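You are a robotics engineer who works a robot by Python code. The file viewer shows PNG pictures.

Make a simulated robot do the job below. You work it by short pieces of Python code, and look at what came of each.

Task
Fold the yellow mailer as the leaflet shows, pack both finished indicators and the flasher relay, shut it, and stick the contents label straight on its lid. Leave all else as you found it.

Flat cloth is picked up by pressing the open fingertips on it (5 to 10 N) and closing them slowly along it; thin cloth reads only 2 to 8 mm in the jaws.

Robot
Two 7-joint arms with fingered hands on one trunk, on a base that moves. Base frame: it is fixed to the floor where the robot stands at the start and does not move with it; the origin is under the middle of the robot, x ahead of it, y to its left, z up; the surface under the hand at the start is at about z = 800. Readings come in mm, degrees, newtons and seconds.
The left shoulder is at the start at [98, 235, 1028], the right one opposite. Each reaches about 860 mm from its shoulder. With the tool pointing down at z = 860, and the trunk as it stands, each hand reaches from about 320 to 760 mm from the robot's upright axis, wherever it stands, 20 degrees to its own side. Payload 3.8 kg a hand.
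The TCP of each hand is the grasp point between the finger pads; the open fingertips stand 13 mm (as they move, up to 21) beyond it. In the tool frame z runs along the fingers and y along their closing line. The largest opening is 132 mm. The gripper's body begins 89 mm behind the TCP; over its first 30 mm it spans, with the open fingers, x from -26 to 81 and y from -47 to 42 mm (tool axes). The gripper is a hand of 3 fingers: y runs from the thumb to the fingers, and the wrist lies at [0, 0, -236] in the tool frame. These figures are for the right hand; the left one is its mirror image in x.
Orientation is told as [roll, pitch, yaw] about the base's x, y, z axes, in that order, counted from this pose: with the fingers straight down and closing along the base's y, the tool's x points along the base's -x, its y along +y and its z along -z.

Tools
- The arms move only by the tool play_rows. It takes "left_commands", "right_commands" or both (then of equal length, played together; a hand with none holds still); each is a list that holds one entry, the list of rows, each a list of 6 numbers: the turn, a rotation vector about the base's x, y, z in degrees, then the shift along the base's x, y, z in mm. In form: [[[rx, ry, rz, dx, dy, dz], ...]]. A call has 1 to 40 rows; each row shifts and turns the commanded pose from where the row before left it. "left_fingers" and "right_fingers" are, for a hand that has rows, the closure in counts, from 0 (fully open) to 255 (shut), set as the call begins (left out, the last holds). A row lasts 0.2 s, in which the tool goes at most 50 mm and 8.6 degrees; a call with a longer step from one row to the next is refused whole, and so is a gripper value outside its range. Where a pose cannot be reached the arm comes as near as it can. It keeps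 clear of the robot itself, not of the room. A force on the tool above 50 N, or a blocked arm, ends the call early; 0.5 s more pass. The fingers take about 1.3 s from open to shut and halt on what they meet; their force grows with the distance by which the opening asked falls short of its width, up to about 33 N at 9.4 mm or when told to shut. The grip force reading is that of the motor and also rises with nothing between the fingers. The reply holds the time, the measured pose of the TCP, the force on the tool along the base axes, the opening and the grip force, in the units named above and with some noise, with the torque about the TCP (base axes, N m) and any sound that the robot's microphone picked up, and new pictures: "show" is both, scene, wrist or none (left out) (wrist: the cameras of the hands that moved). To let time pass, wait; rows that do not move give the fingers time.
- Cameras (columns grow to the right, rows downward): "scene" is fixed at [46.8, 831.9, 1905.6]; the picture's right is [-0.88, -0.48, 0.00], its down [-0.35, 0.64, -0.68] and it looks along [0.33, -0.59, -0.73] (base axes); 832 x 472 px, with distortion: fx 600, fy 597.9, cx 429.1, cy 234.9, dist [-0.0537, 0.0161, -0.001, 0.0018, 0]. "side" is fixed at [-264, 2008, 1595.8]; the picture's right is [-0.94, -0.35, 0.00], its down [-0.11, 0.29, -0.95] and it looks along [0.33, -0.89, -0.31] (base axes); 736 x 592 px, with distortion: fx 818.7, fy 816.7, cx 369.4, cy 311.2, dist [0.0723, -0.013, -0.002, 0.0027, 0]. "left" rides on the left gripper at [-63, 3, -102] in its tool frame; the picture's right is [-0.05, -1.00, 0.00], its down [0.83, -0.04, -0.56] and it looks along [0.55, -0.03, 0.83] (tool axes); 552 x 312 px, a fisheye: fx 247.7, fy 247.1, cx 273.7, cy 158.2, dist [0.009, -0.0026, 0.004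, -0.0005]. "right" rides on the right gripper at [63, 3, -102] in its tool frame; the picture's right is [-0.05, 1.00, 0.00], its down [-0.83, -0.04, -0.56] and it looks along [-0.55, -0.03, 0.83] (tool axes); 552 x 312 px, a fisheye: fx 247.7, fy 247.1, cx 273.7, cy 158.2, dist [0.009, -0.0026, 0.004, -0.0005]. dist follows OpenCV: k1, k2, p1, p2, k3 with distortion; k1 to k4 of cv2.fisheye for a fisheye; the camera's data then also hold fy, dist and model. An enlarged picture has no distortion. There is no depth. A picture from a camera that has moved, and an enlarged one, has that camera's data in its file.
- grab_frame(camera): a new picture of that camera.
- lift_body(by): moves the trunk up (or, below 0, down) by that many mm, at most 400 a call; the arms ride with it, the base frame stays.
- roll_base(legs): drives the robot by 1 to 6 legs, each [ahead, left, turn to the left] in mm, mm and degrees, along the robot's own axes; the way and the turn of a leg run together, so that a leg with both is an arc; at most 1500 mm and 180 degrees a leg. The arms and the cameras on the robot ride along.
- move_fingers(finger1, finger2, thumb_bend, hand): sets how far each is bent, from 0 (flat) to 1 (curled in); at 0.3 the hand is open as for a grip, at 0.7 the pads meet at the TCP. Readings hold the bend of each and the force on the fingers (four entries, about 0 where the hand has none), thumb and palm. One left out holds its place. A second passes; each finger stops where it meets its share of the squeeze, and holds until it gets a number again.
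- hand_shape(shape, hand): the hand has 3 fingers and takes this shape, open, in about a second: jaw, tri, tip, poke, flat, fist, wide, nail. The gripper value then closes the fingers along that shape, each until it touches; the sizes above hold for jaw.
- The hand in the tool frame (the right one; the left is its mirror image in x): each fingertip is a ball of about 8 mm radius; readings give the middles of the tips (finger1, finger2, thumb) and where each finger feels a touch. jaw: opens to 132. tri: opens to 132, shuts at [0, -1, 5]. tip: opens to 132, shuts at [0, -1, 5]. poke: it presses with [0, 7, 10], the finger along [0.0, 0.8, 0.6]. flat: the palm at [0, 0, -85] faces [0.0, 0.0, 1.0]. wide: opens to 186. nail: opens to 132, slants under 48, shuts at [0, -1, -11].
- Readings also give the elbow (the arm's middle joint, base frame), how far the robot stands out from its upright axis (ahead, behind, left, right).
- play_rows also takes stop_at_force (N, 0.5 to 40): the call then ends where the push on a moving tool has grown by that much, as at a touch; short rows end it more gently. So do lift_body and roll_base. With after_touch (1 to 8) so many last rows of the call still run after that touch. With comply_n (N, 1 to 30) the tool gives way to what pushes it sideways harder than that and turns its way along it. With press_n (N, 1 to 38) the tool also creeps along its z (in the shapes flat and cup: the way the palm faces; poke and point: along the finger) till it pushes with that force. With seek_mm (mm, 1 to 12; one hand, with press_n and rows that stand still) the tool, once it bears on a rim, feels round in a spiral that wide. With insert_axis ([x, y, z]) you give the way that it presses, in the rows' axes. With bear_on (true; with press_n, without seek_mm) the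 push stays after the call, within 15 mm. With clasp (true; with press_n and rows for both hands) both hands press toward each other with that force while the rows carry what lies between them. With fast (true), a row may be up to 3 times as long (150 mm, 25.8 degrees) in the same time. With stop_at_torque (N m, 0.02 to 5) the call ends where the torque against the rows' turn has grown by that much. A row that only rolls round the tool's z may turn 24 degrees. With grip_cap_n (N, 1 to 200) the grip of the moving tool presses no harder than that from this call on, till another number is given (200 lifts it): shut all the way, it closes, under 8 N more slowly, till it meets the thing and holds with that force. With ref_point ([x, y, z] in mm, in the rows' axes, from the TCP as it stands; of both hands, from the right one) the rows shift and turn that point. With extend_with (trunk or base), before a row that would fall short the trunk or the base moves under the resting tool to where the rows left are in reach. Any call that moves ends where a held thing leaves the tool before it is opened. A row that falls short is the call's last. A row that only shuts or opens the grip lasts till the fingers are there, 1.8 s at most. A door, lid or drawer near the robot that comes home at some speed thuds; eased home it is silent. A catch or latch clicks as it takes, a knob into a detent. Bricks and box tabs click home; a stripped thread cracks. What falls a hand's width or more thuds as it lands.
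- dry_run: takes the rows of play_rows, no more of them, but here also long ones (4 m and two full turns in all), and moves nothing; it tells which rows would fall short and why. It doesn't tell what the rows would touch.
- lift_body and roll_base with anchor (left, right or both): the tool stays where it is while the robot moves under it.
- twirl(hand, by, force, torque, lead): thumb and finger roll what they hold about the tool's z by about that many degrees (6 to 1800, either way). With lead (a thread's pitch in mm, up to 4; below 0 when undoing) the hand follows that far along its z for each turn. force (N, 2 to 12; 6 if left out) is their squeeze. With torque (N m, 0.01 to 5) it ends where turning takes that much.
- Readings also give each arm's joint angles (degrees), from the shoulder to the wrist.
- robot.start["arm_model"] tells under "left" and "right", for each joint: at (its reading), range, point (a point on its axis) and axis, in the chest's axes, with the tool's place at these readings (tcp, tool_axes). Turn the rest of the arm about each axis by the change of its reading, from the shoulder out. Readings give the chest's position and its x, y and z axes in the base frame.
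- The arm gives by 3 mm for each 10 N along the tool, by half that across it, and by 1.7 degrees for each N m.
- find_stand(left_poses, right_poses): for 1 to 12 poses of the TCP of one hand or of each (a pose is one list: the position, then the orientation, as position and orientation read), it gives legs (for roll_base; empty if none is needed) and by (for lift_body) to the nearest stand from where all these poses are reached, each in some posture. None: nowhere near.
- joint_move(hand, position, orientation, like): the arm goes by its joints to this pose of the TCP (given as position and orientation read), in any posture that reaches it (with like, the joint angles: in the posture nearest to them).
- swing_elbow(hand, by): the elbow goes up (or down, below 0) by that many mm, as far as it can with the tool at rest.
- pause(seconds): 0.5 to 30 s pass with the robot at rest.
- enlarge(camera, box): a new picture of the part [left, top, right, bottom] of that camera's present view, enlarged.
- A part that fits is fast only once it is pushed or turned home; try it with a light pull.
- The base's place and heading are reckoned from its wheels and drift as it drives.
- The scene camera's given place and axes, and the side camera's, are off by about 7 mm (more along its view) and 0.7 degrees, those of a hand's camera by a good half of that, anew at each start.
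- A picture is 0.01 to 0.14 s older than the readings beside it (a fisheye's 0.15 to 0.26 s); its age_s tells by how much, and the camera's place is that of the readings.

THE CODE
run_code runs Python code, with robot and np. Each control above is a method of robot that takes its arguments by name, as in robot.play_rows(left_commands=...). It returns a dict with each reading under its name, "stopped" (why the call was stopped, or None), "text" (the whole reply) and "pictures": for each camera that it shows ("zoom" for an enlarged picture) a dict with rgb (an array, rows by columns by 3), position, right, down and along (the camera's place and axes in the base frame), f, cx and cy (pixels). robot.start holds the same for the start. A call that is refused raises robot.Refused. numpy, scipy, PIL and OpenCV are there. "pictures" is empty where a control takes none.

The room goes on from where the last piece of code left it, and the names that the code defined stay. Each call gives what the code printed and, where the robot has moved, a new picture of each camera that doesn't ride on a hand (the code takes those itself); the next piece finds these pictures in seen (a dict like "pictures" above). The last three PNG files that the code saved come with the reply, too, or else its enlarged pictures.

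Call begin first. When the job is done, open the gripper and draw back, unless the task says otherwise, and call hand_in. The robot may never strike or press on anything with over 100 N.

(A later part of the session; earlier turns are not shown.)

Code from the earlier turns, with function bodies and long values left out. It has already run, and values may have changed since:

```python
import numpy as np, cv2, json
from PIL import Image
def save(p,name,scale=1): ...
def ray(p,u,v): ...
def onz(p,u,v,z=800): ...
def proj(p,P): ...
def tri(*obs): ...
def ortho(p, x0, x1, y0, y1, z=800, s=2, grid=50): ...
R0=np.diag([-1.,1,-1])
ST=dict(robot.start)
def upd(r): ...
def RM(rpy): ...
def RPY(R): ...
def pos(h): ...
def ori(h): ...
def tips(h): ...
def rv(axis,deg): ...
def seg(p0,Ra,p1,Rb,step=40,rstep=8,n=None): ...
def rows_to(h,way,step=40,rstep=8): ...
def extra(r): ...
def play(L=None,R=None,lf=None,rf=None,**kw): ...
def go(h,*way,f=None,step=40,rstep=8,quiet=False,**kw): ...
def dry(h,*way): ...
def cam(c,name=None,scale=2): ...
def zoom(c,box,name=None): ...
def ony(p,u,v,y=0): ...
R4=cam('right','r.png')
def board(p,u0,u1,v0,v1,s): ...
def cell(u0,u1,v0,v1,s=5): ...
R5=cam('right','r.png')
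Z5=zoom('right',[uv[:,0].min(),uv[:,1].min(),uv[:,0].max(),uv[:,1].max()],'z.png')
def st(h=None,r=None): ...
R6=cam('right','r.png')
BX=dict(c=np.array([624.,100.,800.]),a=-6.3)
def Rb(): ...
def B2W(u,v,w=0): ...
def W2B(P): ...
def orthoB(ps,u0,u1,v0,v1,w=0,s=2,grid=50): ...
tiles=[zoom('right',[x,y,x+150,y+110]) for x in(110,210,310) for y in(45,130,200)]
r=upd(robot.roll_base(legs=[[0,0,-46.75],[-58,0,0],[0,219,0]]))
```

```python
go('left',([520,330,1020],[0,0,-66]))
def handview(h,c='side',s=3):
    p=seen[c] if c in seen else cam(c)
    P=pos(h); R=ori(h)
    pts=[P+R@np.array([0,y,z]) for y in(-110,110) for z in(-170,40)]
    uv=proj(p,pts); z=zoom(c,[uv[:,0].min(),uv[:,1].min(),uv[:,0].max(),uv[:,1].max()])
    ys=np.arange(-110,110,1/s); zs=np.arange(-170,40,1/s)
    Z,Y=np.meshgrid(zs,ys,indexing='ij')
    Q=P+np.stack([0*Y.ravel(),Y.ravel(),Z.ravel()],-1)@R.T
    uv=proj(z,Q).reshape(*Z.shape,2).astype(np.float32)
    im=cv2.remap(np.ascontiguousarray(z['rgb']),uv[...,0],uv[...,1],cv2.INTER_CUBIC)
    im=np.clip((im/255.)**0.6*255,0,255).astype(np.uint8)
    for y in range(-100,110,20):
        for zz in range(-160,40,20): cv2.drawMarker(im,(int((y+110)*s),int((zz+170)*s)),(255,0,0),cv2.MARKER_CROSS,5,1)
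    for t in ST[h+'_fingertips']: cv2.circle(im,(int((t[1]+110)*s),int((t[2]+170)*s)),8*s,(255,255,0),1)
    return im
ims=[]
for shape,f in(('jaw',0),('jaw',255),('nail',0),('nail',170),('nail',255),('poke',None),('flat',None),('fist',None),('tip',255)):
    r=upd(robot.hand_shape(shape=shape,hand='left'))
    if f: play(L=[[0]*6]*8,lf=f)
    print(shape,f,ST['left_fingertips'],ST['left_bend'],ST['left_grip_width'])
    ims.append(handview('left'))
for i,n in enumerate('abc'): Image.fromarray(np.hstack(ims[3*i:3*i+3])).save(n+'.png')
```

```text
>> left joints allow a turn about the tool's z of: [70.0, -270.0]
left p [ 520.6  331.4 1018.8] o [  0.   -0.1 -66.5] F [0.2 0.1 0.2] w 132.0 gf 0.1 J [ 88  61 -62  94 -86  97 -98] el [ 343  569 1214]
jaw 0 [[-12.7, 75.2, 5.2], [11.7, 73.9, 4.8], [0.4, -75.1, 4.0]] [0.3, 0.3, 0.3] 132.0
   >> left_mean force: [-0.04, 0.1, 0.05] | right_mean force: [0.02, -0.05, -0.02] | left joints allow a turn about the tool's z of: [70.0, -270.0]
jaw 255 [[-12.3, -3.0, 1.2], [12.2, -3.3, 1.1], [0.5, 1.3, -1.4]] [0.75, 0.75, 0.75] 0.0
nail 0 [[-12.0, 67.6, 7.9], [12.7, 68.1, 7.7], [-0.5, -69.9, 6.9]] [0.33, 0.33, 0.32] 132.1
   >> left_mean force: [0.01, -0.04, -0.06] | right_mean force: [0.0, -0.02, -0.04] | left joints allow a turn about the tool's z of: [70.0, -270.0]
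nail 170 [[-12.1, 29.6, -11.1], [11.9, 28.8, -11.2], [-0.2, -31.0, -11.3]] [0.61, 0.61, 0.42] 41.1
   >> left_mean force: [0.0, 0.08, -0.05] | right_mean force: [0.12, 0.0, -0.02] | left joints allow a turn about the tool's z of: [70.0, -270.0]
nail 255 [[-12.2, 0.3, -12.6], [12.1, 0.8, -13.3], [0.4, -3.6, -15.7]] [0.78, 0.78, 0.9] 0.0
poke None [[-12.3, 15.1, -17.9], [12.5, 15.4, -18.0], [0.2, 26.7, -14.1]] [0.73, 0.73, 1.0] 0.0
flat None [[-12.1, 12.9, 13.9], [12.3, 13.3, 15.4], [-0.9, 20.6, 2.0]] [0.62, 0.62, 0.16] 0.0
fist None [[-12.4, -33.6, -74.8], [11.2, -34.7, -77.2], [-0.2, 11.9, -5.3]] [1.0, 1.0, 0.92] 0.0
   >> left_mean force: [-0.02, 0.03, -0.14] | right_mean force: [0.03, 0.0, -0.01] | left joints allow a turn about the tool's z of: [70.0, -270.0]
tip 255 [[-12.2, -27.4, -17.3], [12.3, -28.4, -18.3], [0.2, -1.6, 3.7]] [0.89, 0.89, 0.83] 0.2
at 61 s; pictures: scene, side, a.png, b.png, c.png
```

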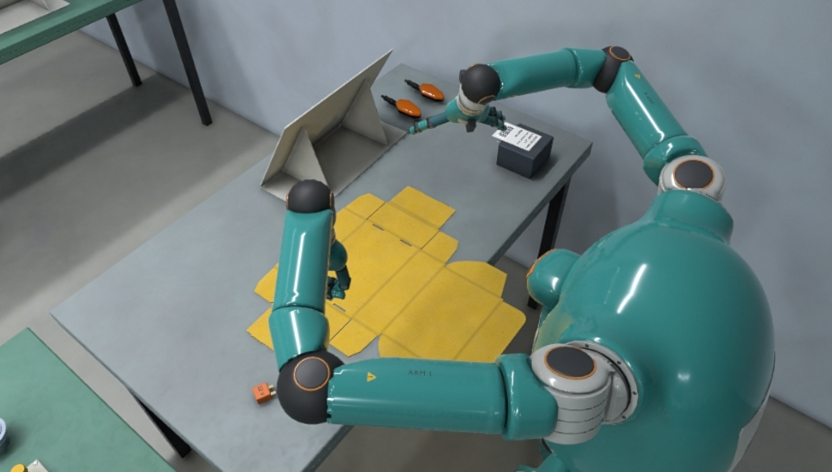

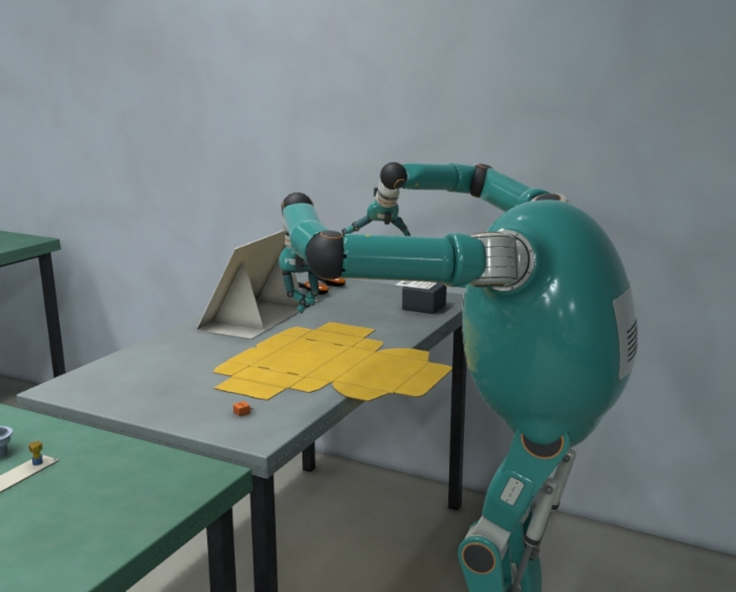

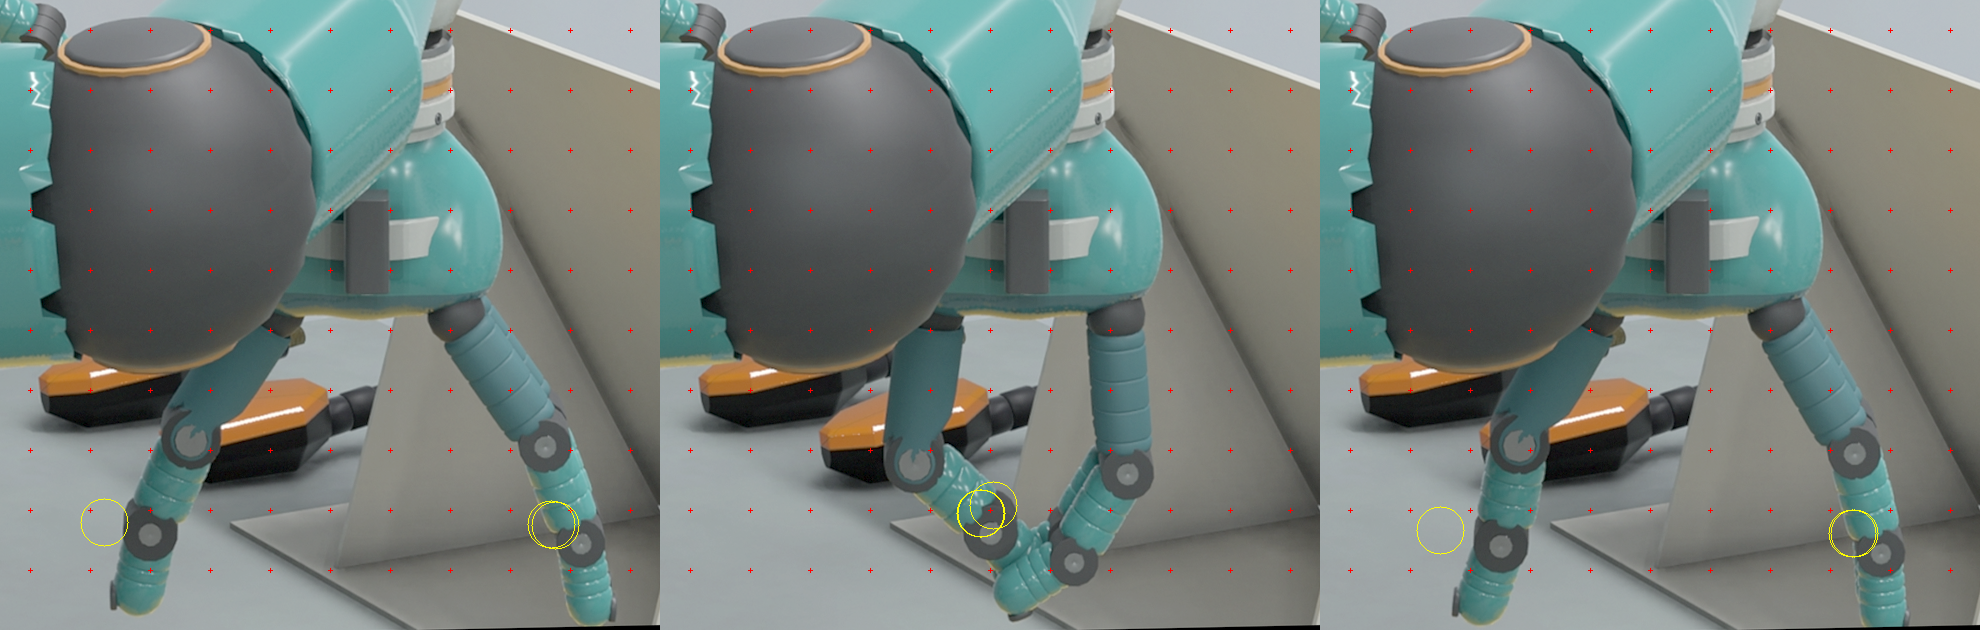

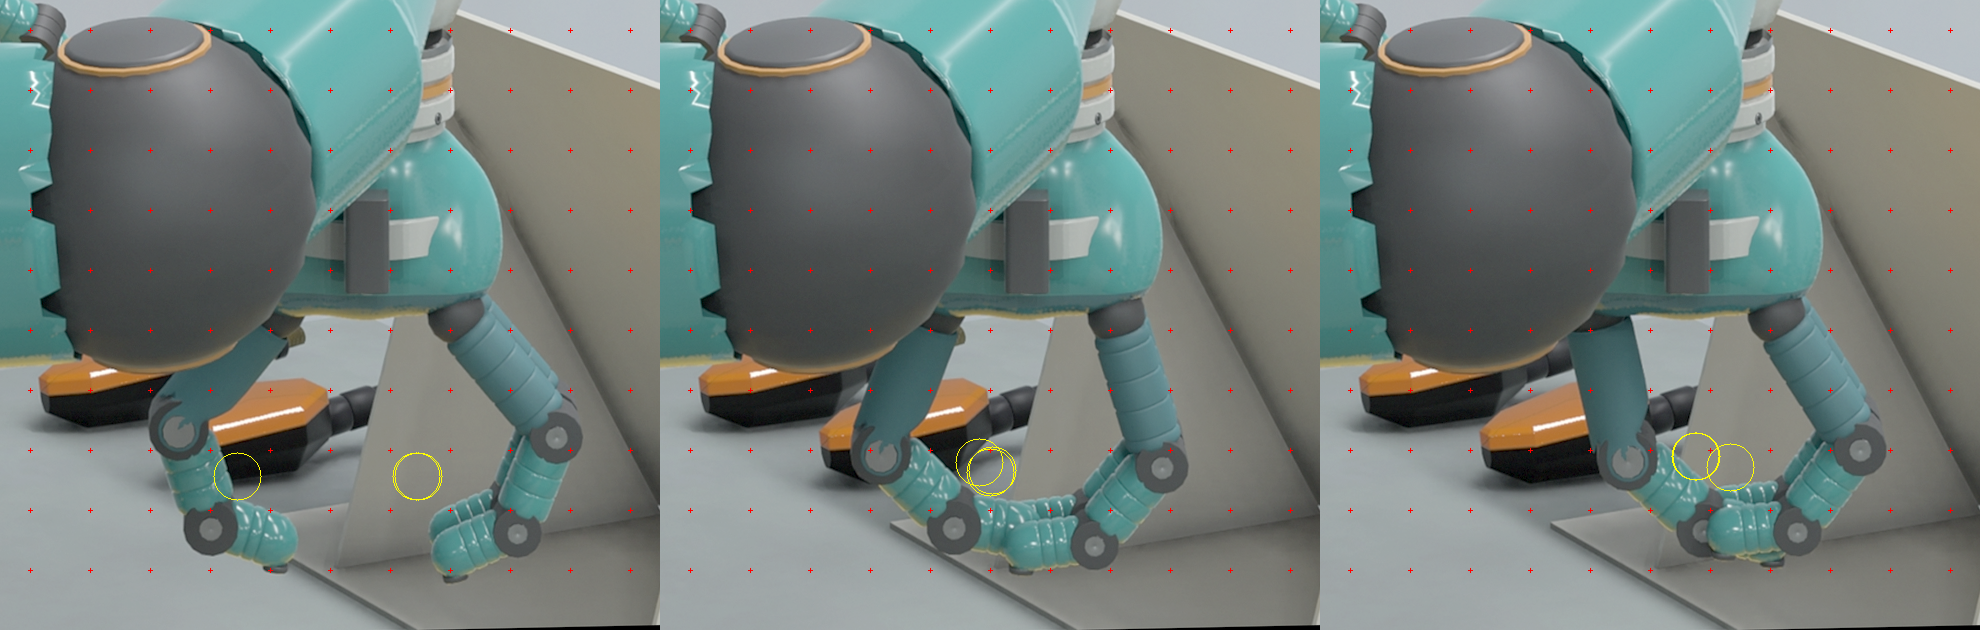

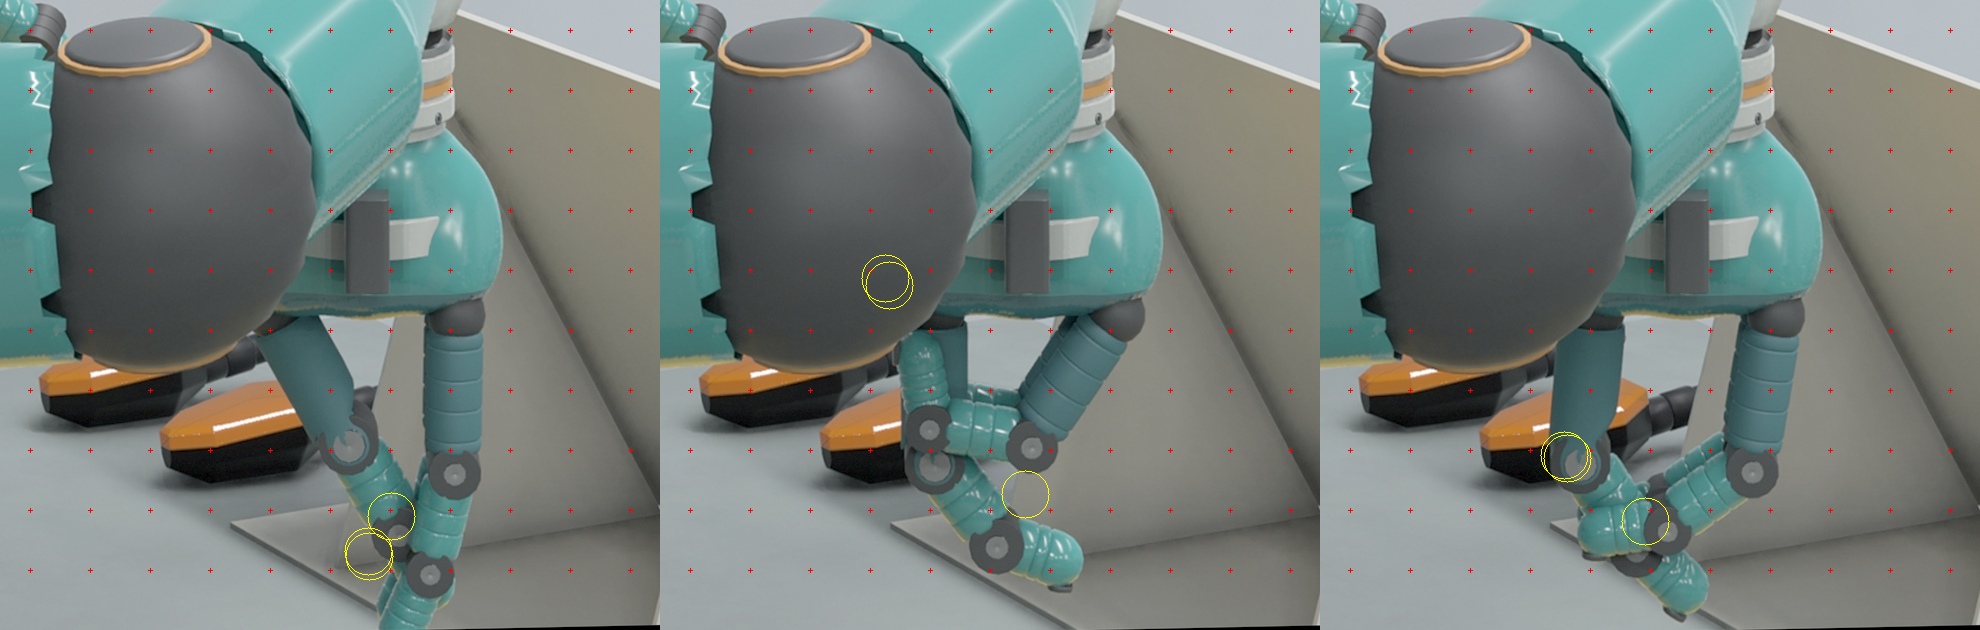

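```python
play(L=[[0]*6]*3,lf=0)
upd(robot.hand_shape(shape='jaw',hand='left')); print(ST['left_fingertips'])
def handview(h,c='side',s=3,off=(12,24)):
    p=seen[c] if c in seen else cam(c)
    P=pos(h); R=ori(h); P=P+R@np.array([0,off[0],off[1]])
    pts=[P+R@np.array([0,y,z]) for y in(-110,110) for z in(-130,40)]
    uv=proj(p,pts); z=zoom(c,[uv[:,0].min(),uv[:,1].min(),uv[:,0].max(),uv[:,1].max()])
    ys=np.arange(-110,110,1/s); zs=np.arange(-130,40,1/s)
    Z,Y=np.meshgrid(zs,ys,indexing='ij')
    Q=P+np.stack([0*Y.ravel(),Y.ravel(),Z.ravel()],-1)@R.T
    uv=proj(z,Q).reshape(*Z.shape,2).astype(np.float32)
    im=cv2.remap(np.ascontiguousarray(z['rgb']),uv[...,0],uv[...,1],cv2.INTER_CUBIC)
    im=np.clip((im/255.)**0.6*255,0,255).astype(np.uint8)
    for y in range(-100,110,20):
        for zz in range(-120,40,20): cv2.drawMarker(im,(int((y+110)*s),int((zz+130)*s)),(255,0,0),cv2.MARKER_CROSS,5,1)
    for t in ST[h+'_fingertips']: cv2.circle(im,(int((t[1]+110)*s),int((t[2]+130)*s)),8*s,(255,255,0),1)
    return im
ims=[]
for shape,f in(('jaw',130),('jaw',200),('jaw',235),('nail',100),('nail',140),('nail',200),('poke',None),('flat',None),('wide',None)):
    if ST['left_shape']!=shape:
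        play(L=[[0]*6]*1,lf=0)
        upd(robot.hand_shape(shape='jaw',hand='left'))
        r=upd(robot.hand_shape(shape=shape,hand='left'))
    if f: play(L=[[0]*6]*1,lf=f)
    print(shape,f,ST['left_fingertips'],ST['left_bend'],ST['left_grip_width'])
    ims.append(handview('left'))
for i,n in enumerate('abc'): Image.fromarray(np.hstack(ims[3*i:3*i+3])).save(n+'.png')
```

```text
>> left_mean force: [-0.02, -0.05, 0.08] | right_mean force: [0.11, -0.15, -0.2] | left joints allow a turn about the tool's z of: [70.0, -270.0]
[[-11.6, 74.1, 4.5], [12.3, 74.4, 4.8], [0.4, -74.1, 3.3]]
   >> left_mean force: [-0.04, -0.04, -0.05] | right_mean force: [-0.12, -0.03, -0.06] | left joints allow a turn about the tool's z of: [70.0, -270.0]
jaw 130 [[-11.8, 39.7, 5.2], [11.7, 39.4, 5.0], [-0.2, -41.5, 6.1]] [0.51, 0.51, 0.51] 63.7
   >> left_mean force: [-0.03, -0.03, -0.17] | right_mean force: [-0.14, -0.1, 0.0] | left joints allow a turn about the tool's z of: [70.0, -270.0]
jaw 200 [[-12.4, 21.6, 4.7], [11.9, 22.0, 4.7], [0.5, -23.3, 4.2]] [0.62, 0.62, 0.61] 29.4
   >> left_mean force: [-0.16, 0.08, -0.07] | right_mean force: [0.09, 0.07, 0.18] | left joints allow a turn about the tool's z of: [70.0, -270.0]
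jaw 235 [[-12.2, 12.9, 5.1], [12.2, 11.6, 5.6], [0.2, -13.3, 4.3]] [0.67, 0.67, 0.67] 9.6
   >> left_mean force: [0.1, 0.06, 0.04] | right_mean force: [0.02, -0.12, -0.04] | left joints allow a turn about the tool's z of: [70.0, -270.0]
   >> left_mean force: [0.05, 0.03, 0.06] | right_mean force: [-0.06, -0.16, 0.04] | left joints allow a turn about the tool's z of: [70.0, -270.0]
nail 100 [[-11.7, 47.1, 4.9], [13.1, 46.7, 6.0], [-0.3, -49.8, 5.0]] [0.46, 0.46, 0.46] 79.9
   >> left_mean force: [-0.07, 0.01, 0.19] | right_mean force: [0.14, 0.19, 0.13] | left joints allow a turn about the tool's z of: [70.0, -270.0]
nail 140 [[-12.4, 33.6, -2.9], [11.9, 32.8, -1.7], [0.3, -32.8, -3.0]] [0.57, 0.56, 0.44] 60.4
   >> left_mean force: [-0.17, -0.22, -0.1] | right_mean force: [-0.15, 0.07, -0.15] | left joints allow a turn about the tool's z of: [70.0, -270.0]
nail 200 [[-12.5, 21.6, -9.9], [12.2, 22.2, -10.9], [0.1, -24.0, -12.7]] [0.66, 0.66, 0.51] 30.0
   >> left_mean force: [-0.11, -0.04, -0.08] | right_mean force: [-0.19, 0.15, -0.21] | left joints allow a turn about the tool's z of: [70.0, -270.0]
poke None [[-12.1, 15.8, -17.8], [12.1, 14.4, -16.7], [0.5, 27.0, -13.6]] [0.73, 0.73, 1.0] 0.0
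   >> left_mean force: [0.46, -0.35, 0.06] | right_mean force: [-0.29, 0.01, 0.2] | left joints allow a turn about the tool's z of: [70.0, -270.0]
flat None [[-12.1, 23.9, 16.3], [11.9, 24.8, 17.1], [0.6, 23.0, 1.1]] [0.56, 0.56, 0.16] 0.0
   >> left_mean force: [0.2, 0.18, -0.3] | right_mean force: [0.17, -0.17, -0.27] | left joints allow a turn about the tool's z of: [70.0, -270.0]
wide None [[-11.4, 100.6, -12.6], [11.9, 100.8, -11.9], [0.1, -101.5, -15.2]] [0.04, 0.03, 0.0] 184.3
at 86 s; pictures: scene, side, a.png, b.png, c.png
```

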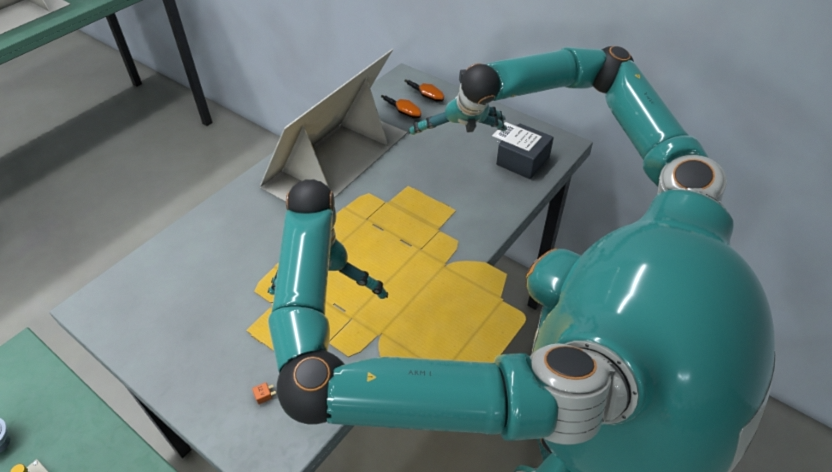

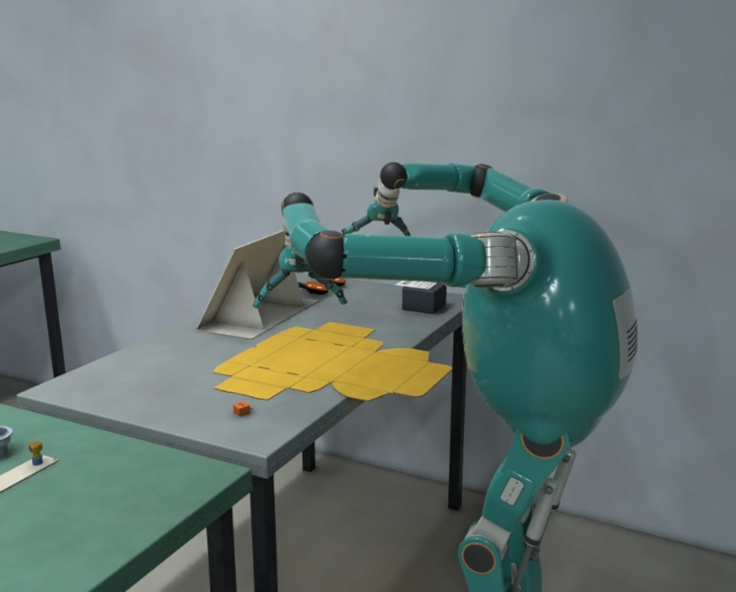

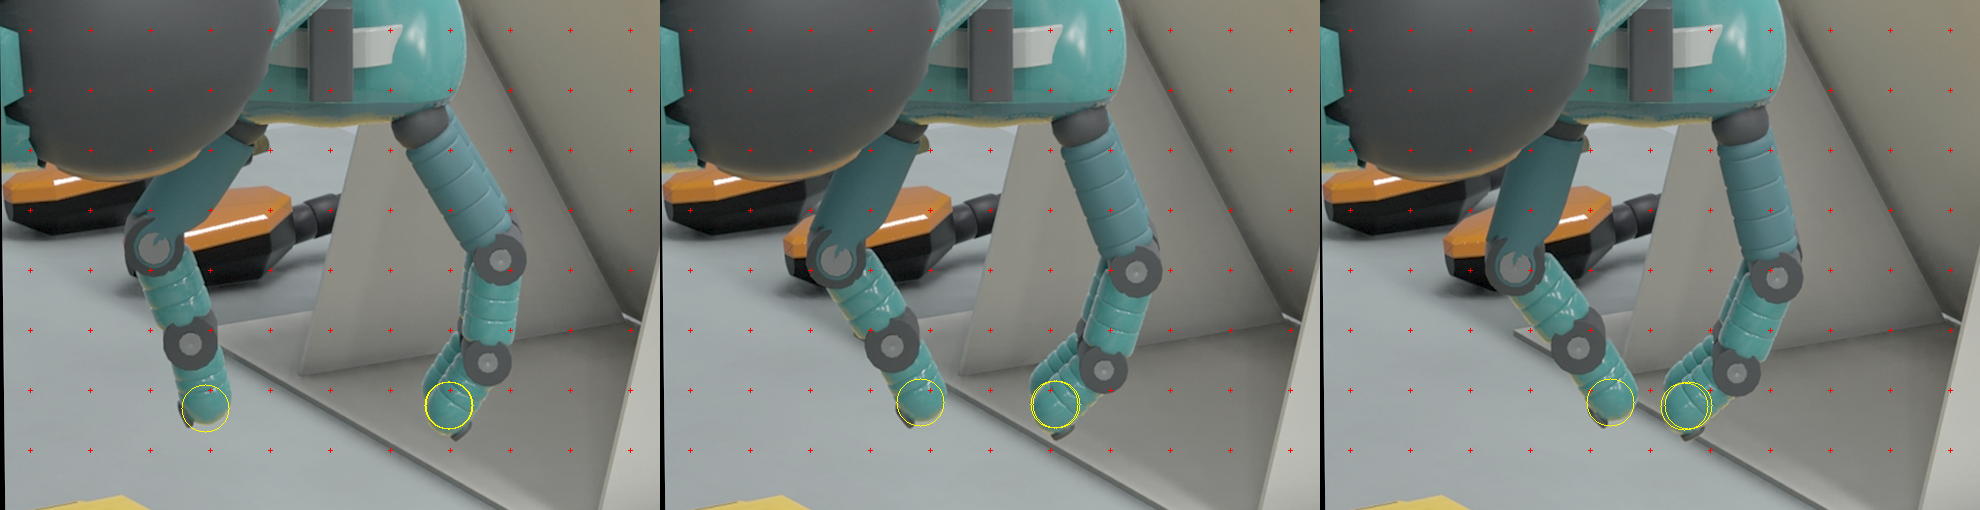

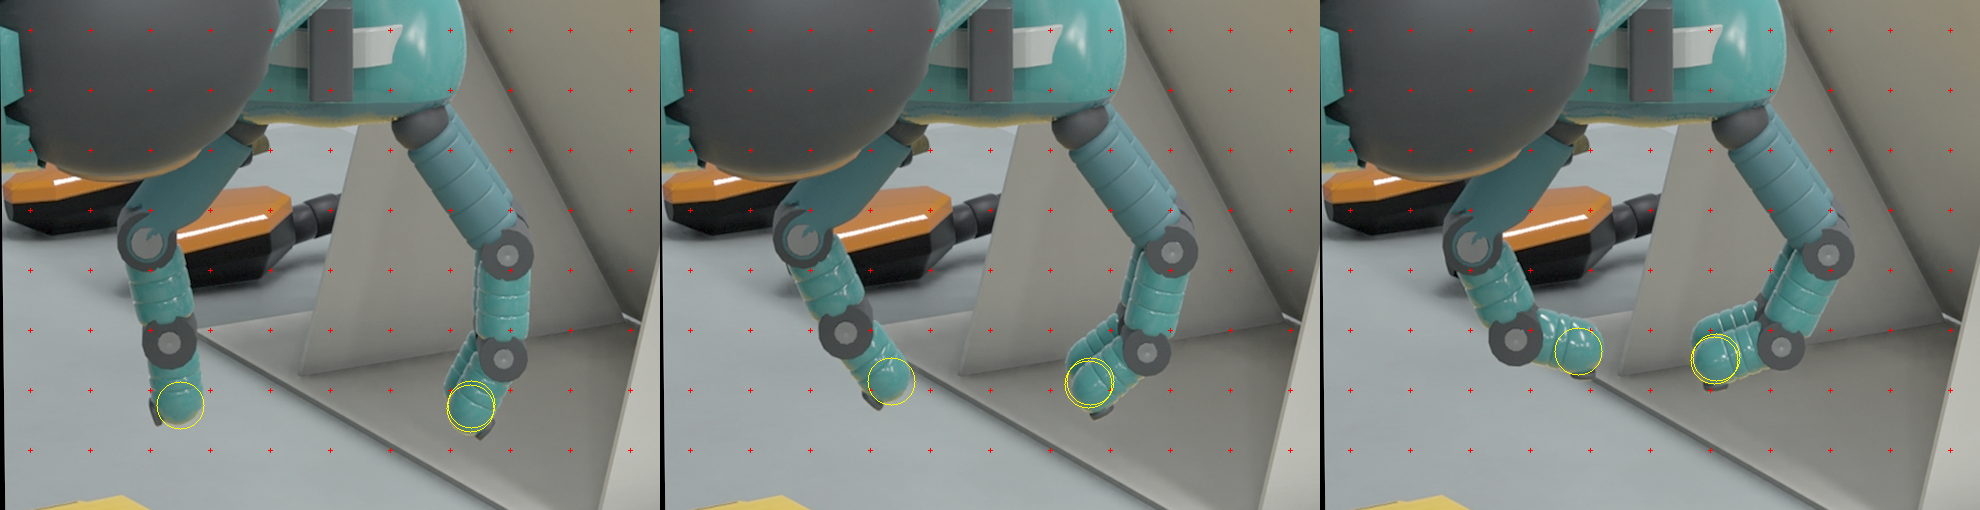

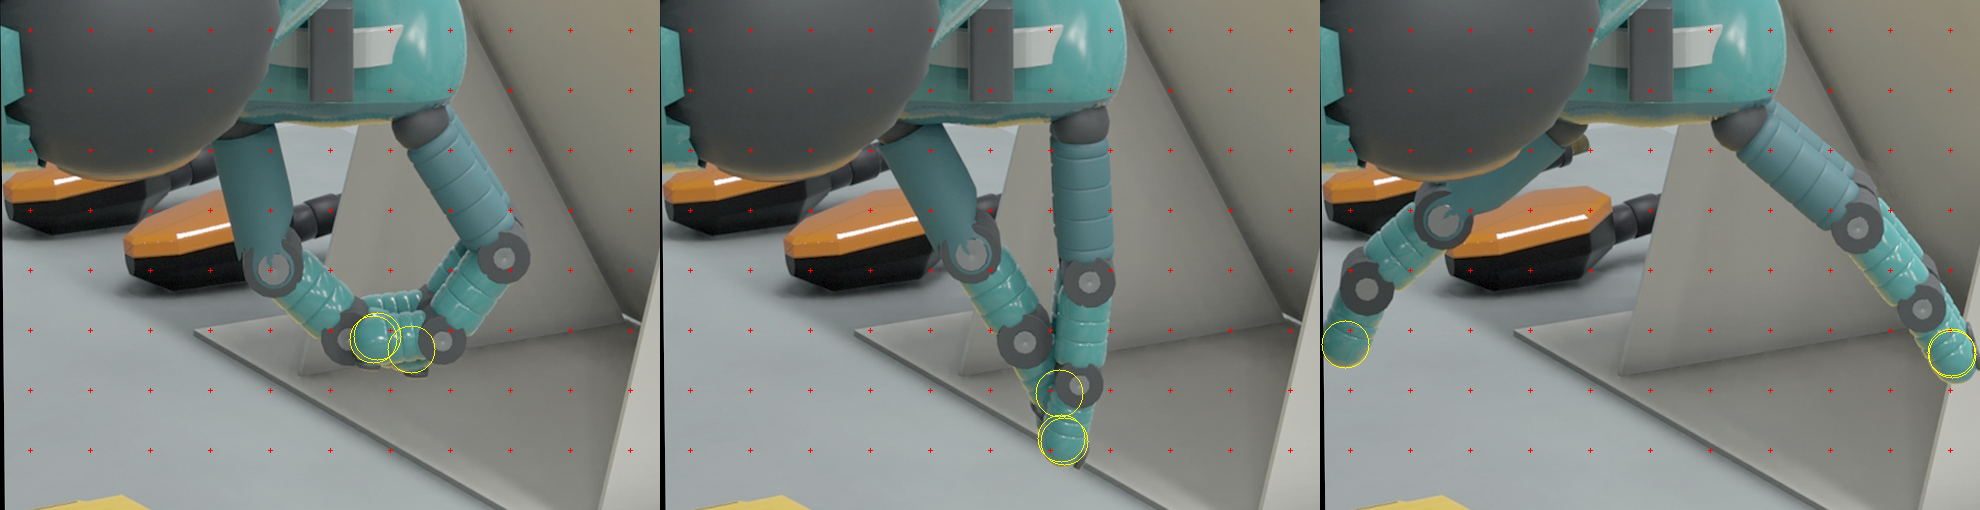

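```python
def extra(r):
    out=[]
    for ln in r['text'].split('\n'):
        k=ln.split(':')[0]
        if k in robot.start or 'joints allow' in k or 'mean force' in k: continue
        out.append(ln)
    s=' | '.join(out)
    if s.strip(): print('   >>',s)
def OB(z,y):
    z=np.array(z,float); z/=np.linalg.norm(z); y=np.array(y,float); y-=z*(y@z); y/=np.linalg.norm(y)
    return Rb()@np.stack([np.cross(y,z),y,z],1)
def OE(roll,pitch,yaw):  # yaw first, then pitch about v, then roll about u (box frame)
    return Rb()@rv([1,0,0],roll)@rv([0,1,0],pitch)@rv([0,0,1],yaw)@R0
def at(uvw,R,tp=(0,0,0)): return (B2W(*uvw)-R@np.array(tp,float),R)
def tipsB(h): return np.array([W2B(t) for t in tips(h)])
def sb(h=None):
    for g in ([h] if h else ['left','right']):
        F=ST.get(g+'_mean force') if (g+'_mean force') in LAST else ST[g+'_wrist_force']
        print(g[0].upper(),'tcp',W2B(pos(g)),'tips',' '.join(str(t) for t in tipsB(g)),'F',np.array(F)@Rb(),'ff',ST[g+'_finger forces'][:2],ST[g+'_finger forces'][4:],'J',np.round(ST[g+'_joint angles']).astype(int),'el',np.round(W2B(ST[g+'_elbow'])).astype(int))
LAST={}
def upd(r):
    global LAST
    LAST=r
    for k,v in r.items():
        if k!='pictures': ST[k]=v
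    return r
def go(h,*way,f=None,step=40,rstep=8,quiet=False,hold=0,**kw):
    rows=rows_to(h,way,step,rstep)+[[0.]*6]*hold
    r=play(L=rows,lf=f,**kw) if h=='left' else play(R=rows,rf=f,**kw)
    if not quiet: sb(h)
    return r
def shape(h,s):
    r=upd(robot.hand_shape(shape=s,hand=h)); extra(r); return r
def fing(h,a=None,b=None,t=None):
    kw={k:v for k,v in(('finger1',a),('finger2',b),('thumb_bend',t)) if v is not None}
    r=upd(robot.move_fingers(hand=h,**kw)); extra(r); print(h,'tips(tool)',ST[h+'_fingertips']); return r
def rel(h,d,n=1,**kw):
    D=Rb()@np.array(d,float)/n; rows=[[0,0,0,*D]]*n+[[0.]*6]*kw.pop('hold',0); f=kw.pop('f',None); q=kw.pop('quiet',False)
    r=play(L=rows,lf=f,**kw) if h=='left' else play(R=rows,rf=f,**kw)
    if not q: sb(h)
    return r
def wait(s=0.6):
    r=upd(robot.pause(seconds=s)); extra(r); return r
shape('left','jaw'); shape('left','flat'); shape('right','jaw')
FT=(0,24,17)
RL=OE(-15,0,0)
go('left',at((-20,60,130),RL,FT))
L2=cam('left','l.png')
Image.fromarray(orthoB(L2,-420,120,-310,310,1,1.6,50)).save('o.png')
RR=OE(90,0,0)
dry('right',at((-250,-330,200),OE(0,0,90)),at((-290,-330,200),OE(0,0,0)),at((-290,-260,-20),RR,FT),at((-290,-130,-20),RR,FT))
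dry('right',at((-290,-260,-20),OE(90,0,180),FT),at((-290,-130,-20),OE(90,0,180),FT))
```

```text
L tcp [-18.6  40.6 153.5] tips [ -6.7  61.3 131.7] [-30.6  61.  130.7] [-19.2  62.8 146. ] F [ 0.2 -0.6 -0.1] ff [0.0, 0.0] [0.0, 0.1] J [ 91  28 -64  50 -87  84 -50] el [-268  269  371]
every row is in reach
right fingertips at the last pose, as now bent (base frame): [[306.0, -5.0, 830.0], [330.0, -8.0, 830.0], [318.0, -7.0, 681.0]]
every row is in reach
right fingertips at the last pose, as now bent (base frame): [[330.0, -8.0, 730.0], [306.0, -5.0, 730.0], [318.0, -7.0, 879.0]]
at 91 s; pictures: scene, side, l.png, o.png
```

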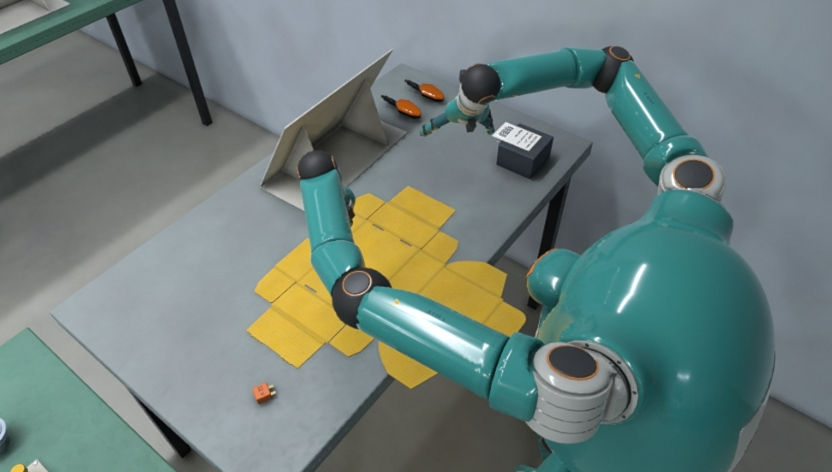

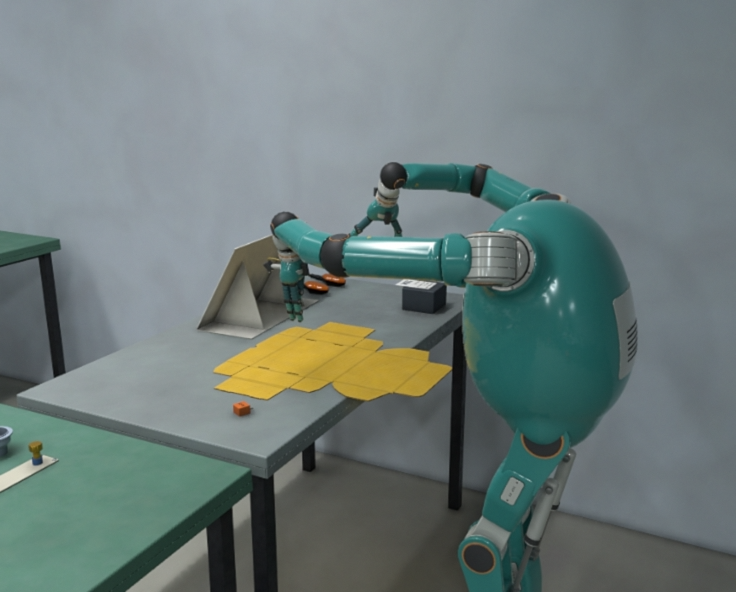

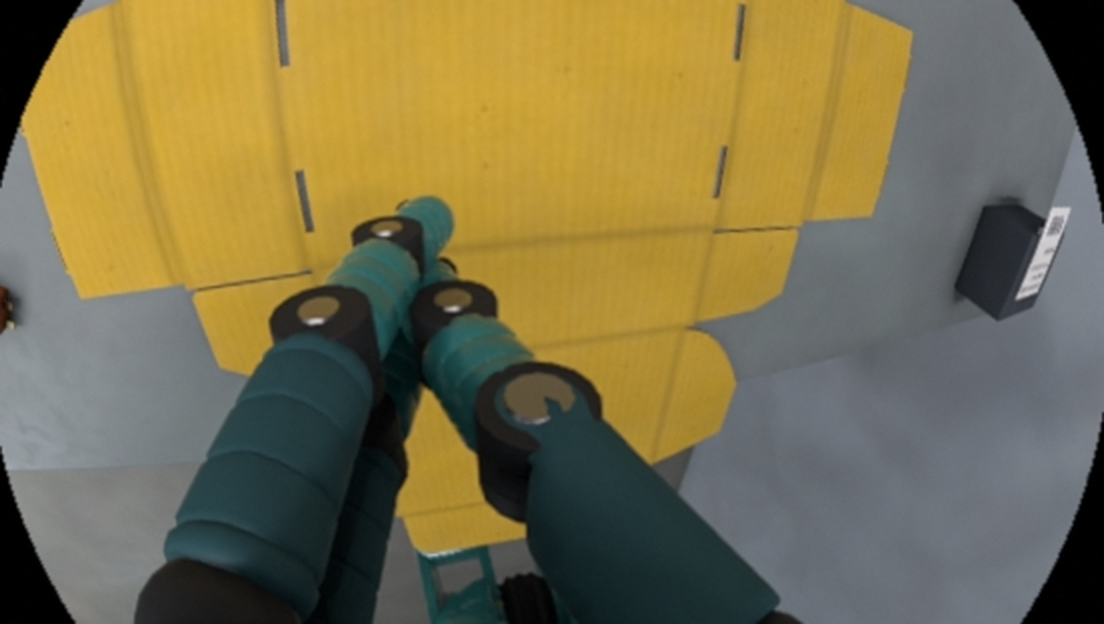

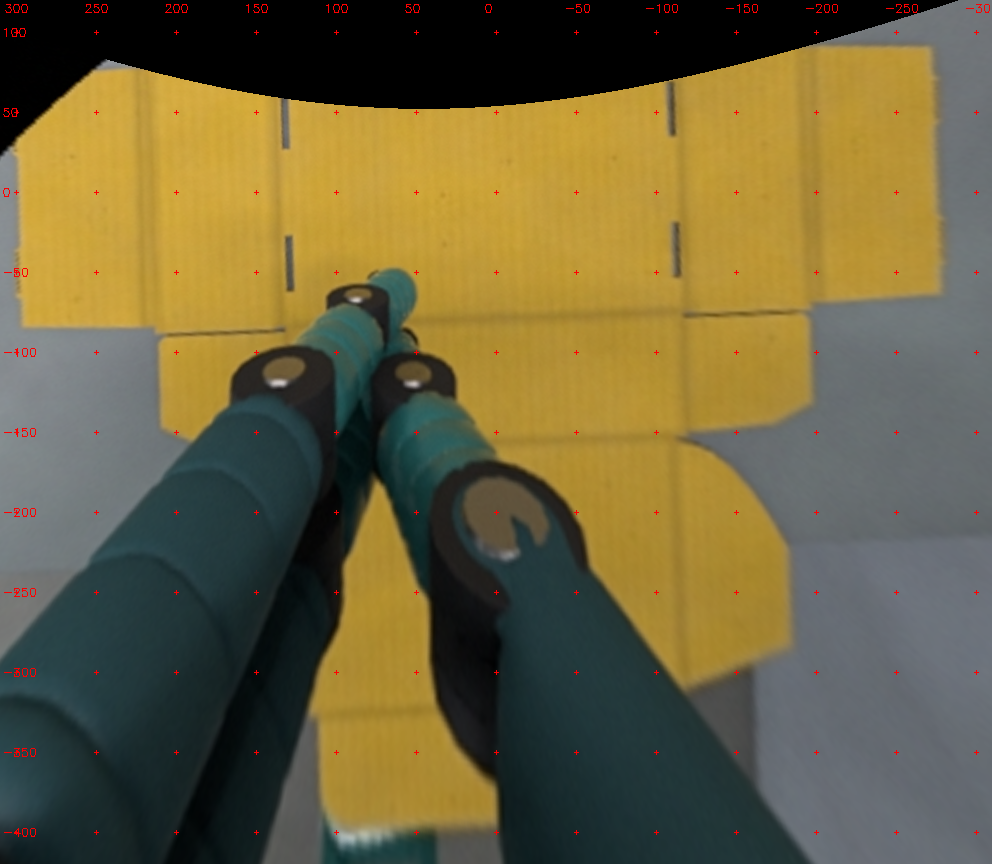

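```python
shape('left','jaw')
views=[]
def snap(h):
    wait(0.5); p=cam(h); p['h']=h; p['tcp']=pos(h); p['R']=ori(h); views.append(p); return p
for uvw,o in(((0,60,230),(0,-33,0)),((-30,200,130),(0,-25,0)),((-20,150,200),(-20,0,-70)),((-40,80,200),(25,0,70)),((-120,100,110),(0,-50,0))):
    go('left',at(uvw,OE(*o)),quiet=True); snap('left')
go('left',at((-120,330,260),OE(0,-10,0)))
for uvw,o in(((0,-60,230),(0,-33,180)),((-30,-200,130),(0,-25,180)),((-20,-150,200),(20,0,250)),((-40,-80,200),(-25,0,110)),((-120,-100,110),(0,-50,180))):
    go('right',at(uvw,OE(*o)),quiet=True); snap('right')
sb()
Image.fromarray(np.vstack([np.hstack([v['rgb'] for v in views[i:i+2]]) for i in range(0,10,2)])).save('a.png')
```

```text
L tcp [-117.3  328.5  261.7] tips [-104.7  402.4  258.5] [-128.4  402.5  253.7] [-116.1  253.7  257.4] F [-0.4  0.4 -0.2] ff [0.1, 0.1] [0.0, 0.1] J [ 119   81 -107   98  -72   72  -54] el [-420  477  527]
L tcp [-117.2  329.4  261. ] tips [-104.7  403.3  258.1] [-128.3  403.5  253.3] [-115.9  254.6  256.5] F [ 0.  -0.  -0.1] ff [0.1, 0.0] [0.0, 0.0] J [ 120   81 -107   98  -73   72  -54] el [-423  478  530]
R tcp [-119.3  -99.9  109.4] tips [-109.2 -173.7  115.8] [-124.  -174.2   96.8] [-115.7  -24.3  107.3] F [ 0.2 -0.4 -0.2] ff [0.0, 0.0] [0.0, 0.0] J [  93   48 -101  124 -154   80   25] el [-292 -366  399]
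at 123 s; pictures: scene, side, a.png
```

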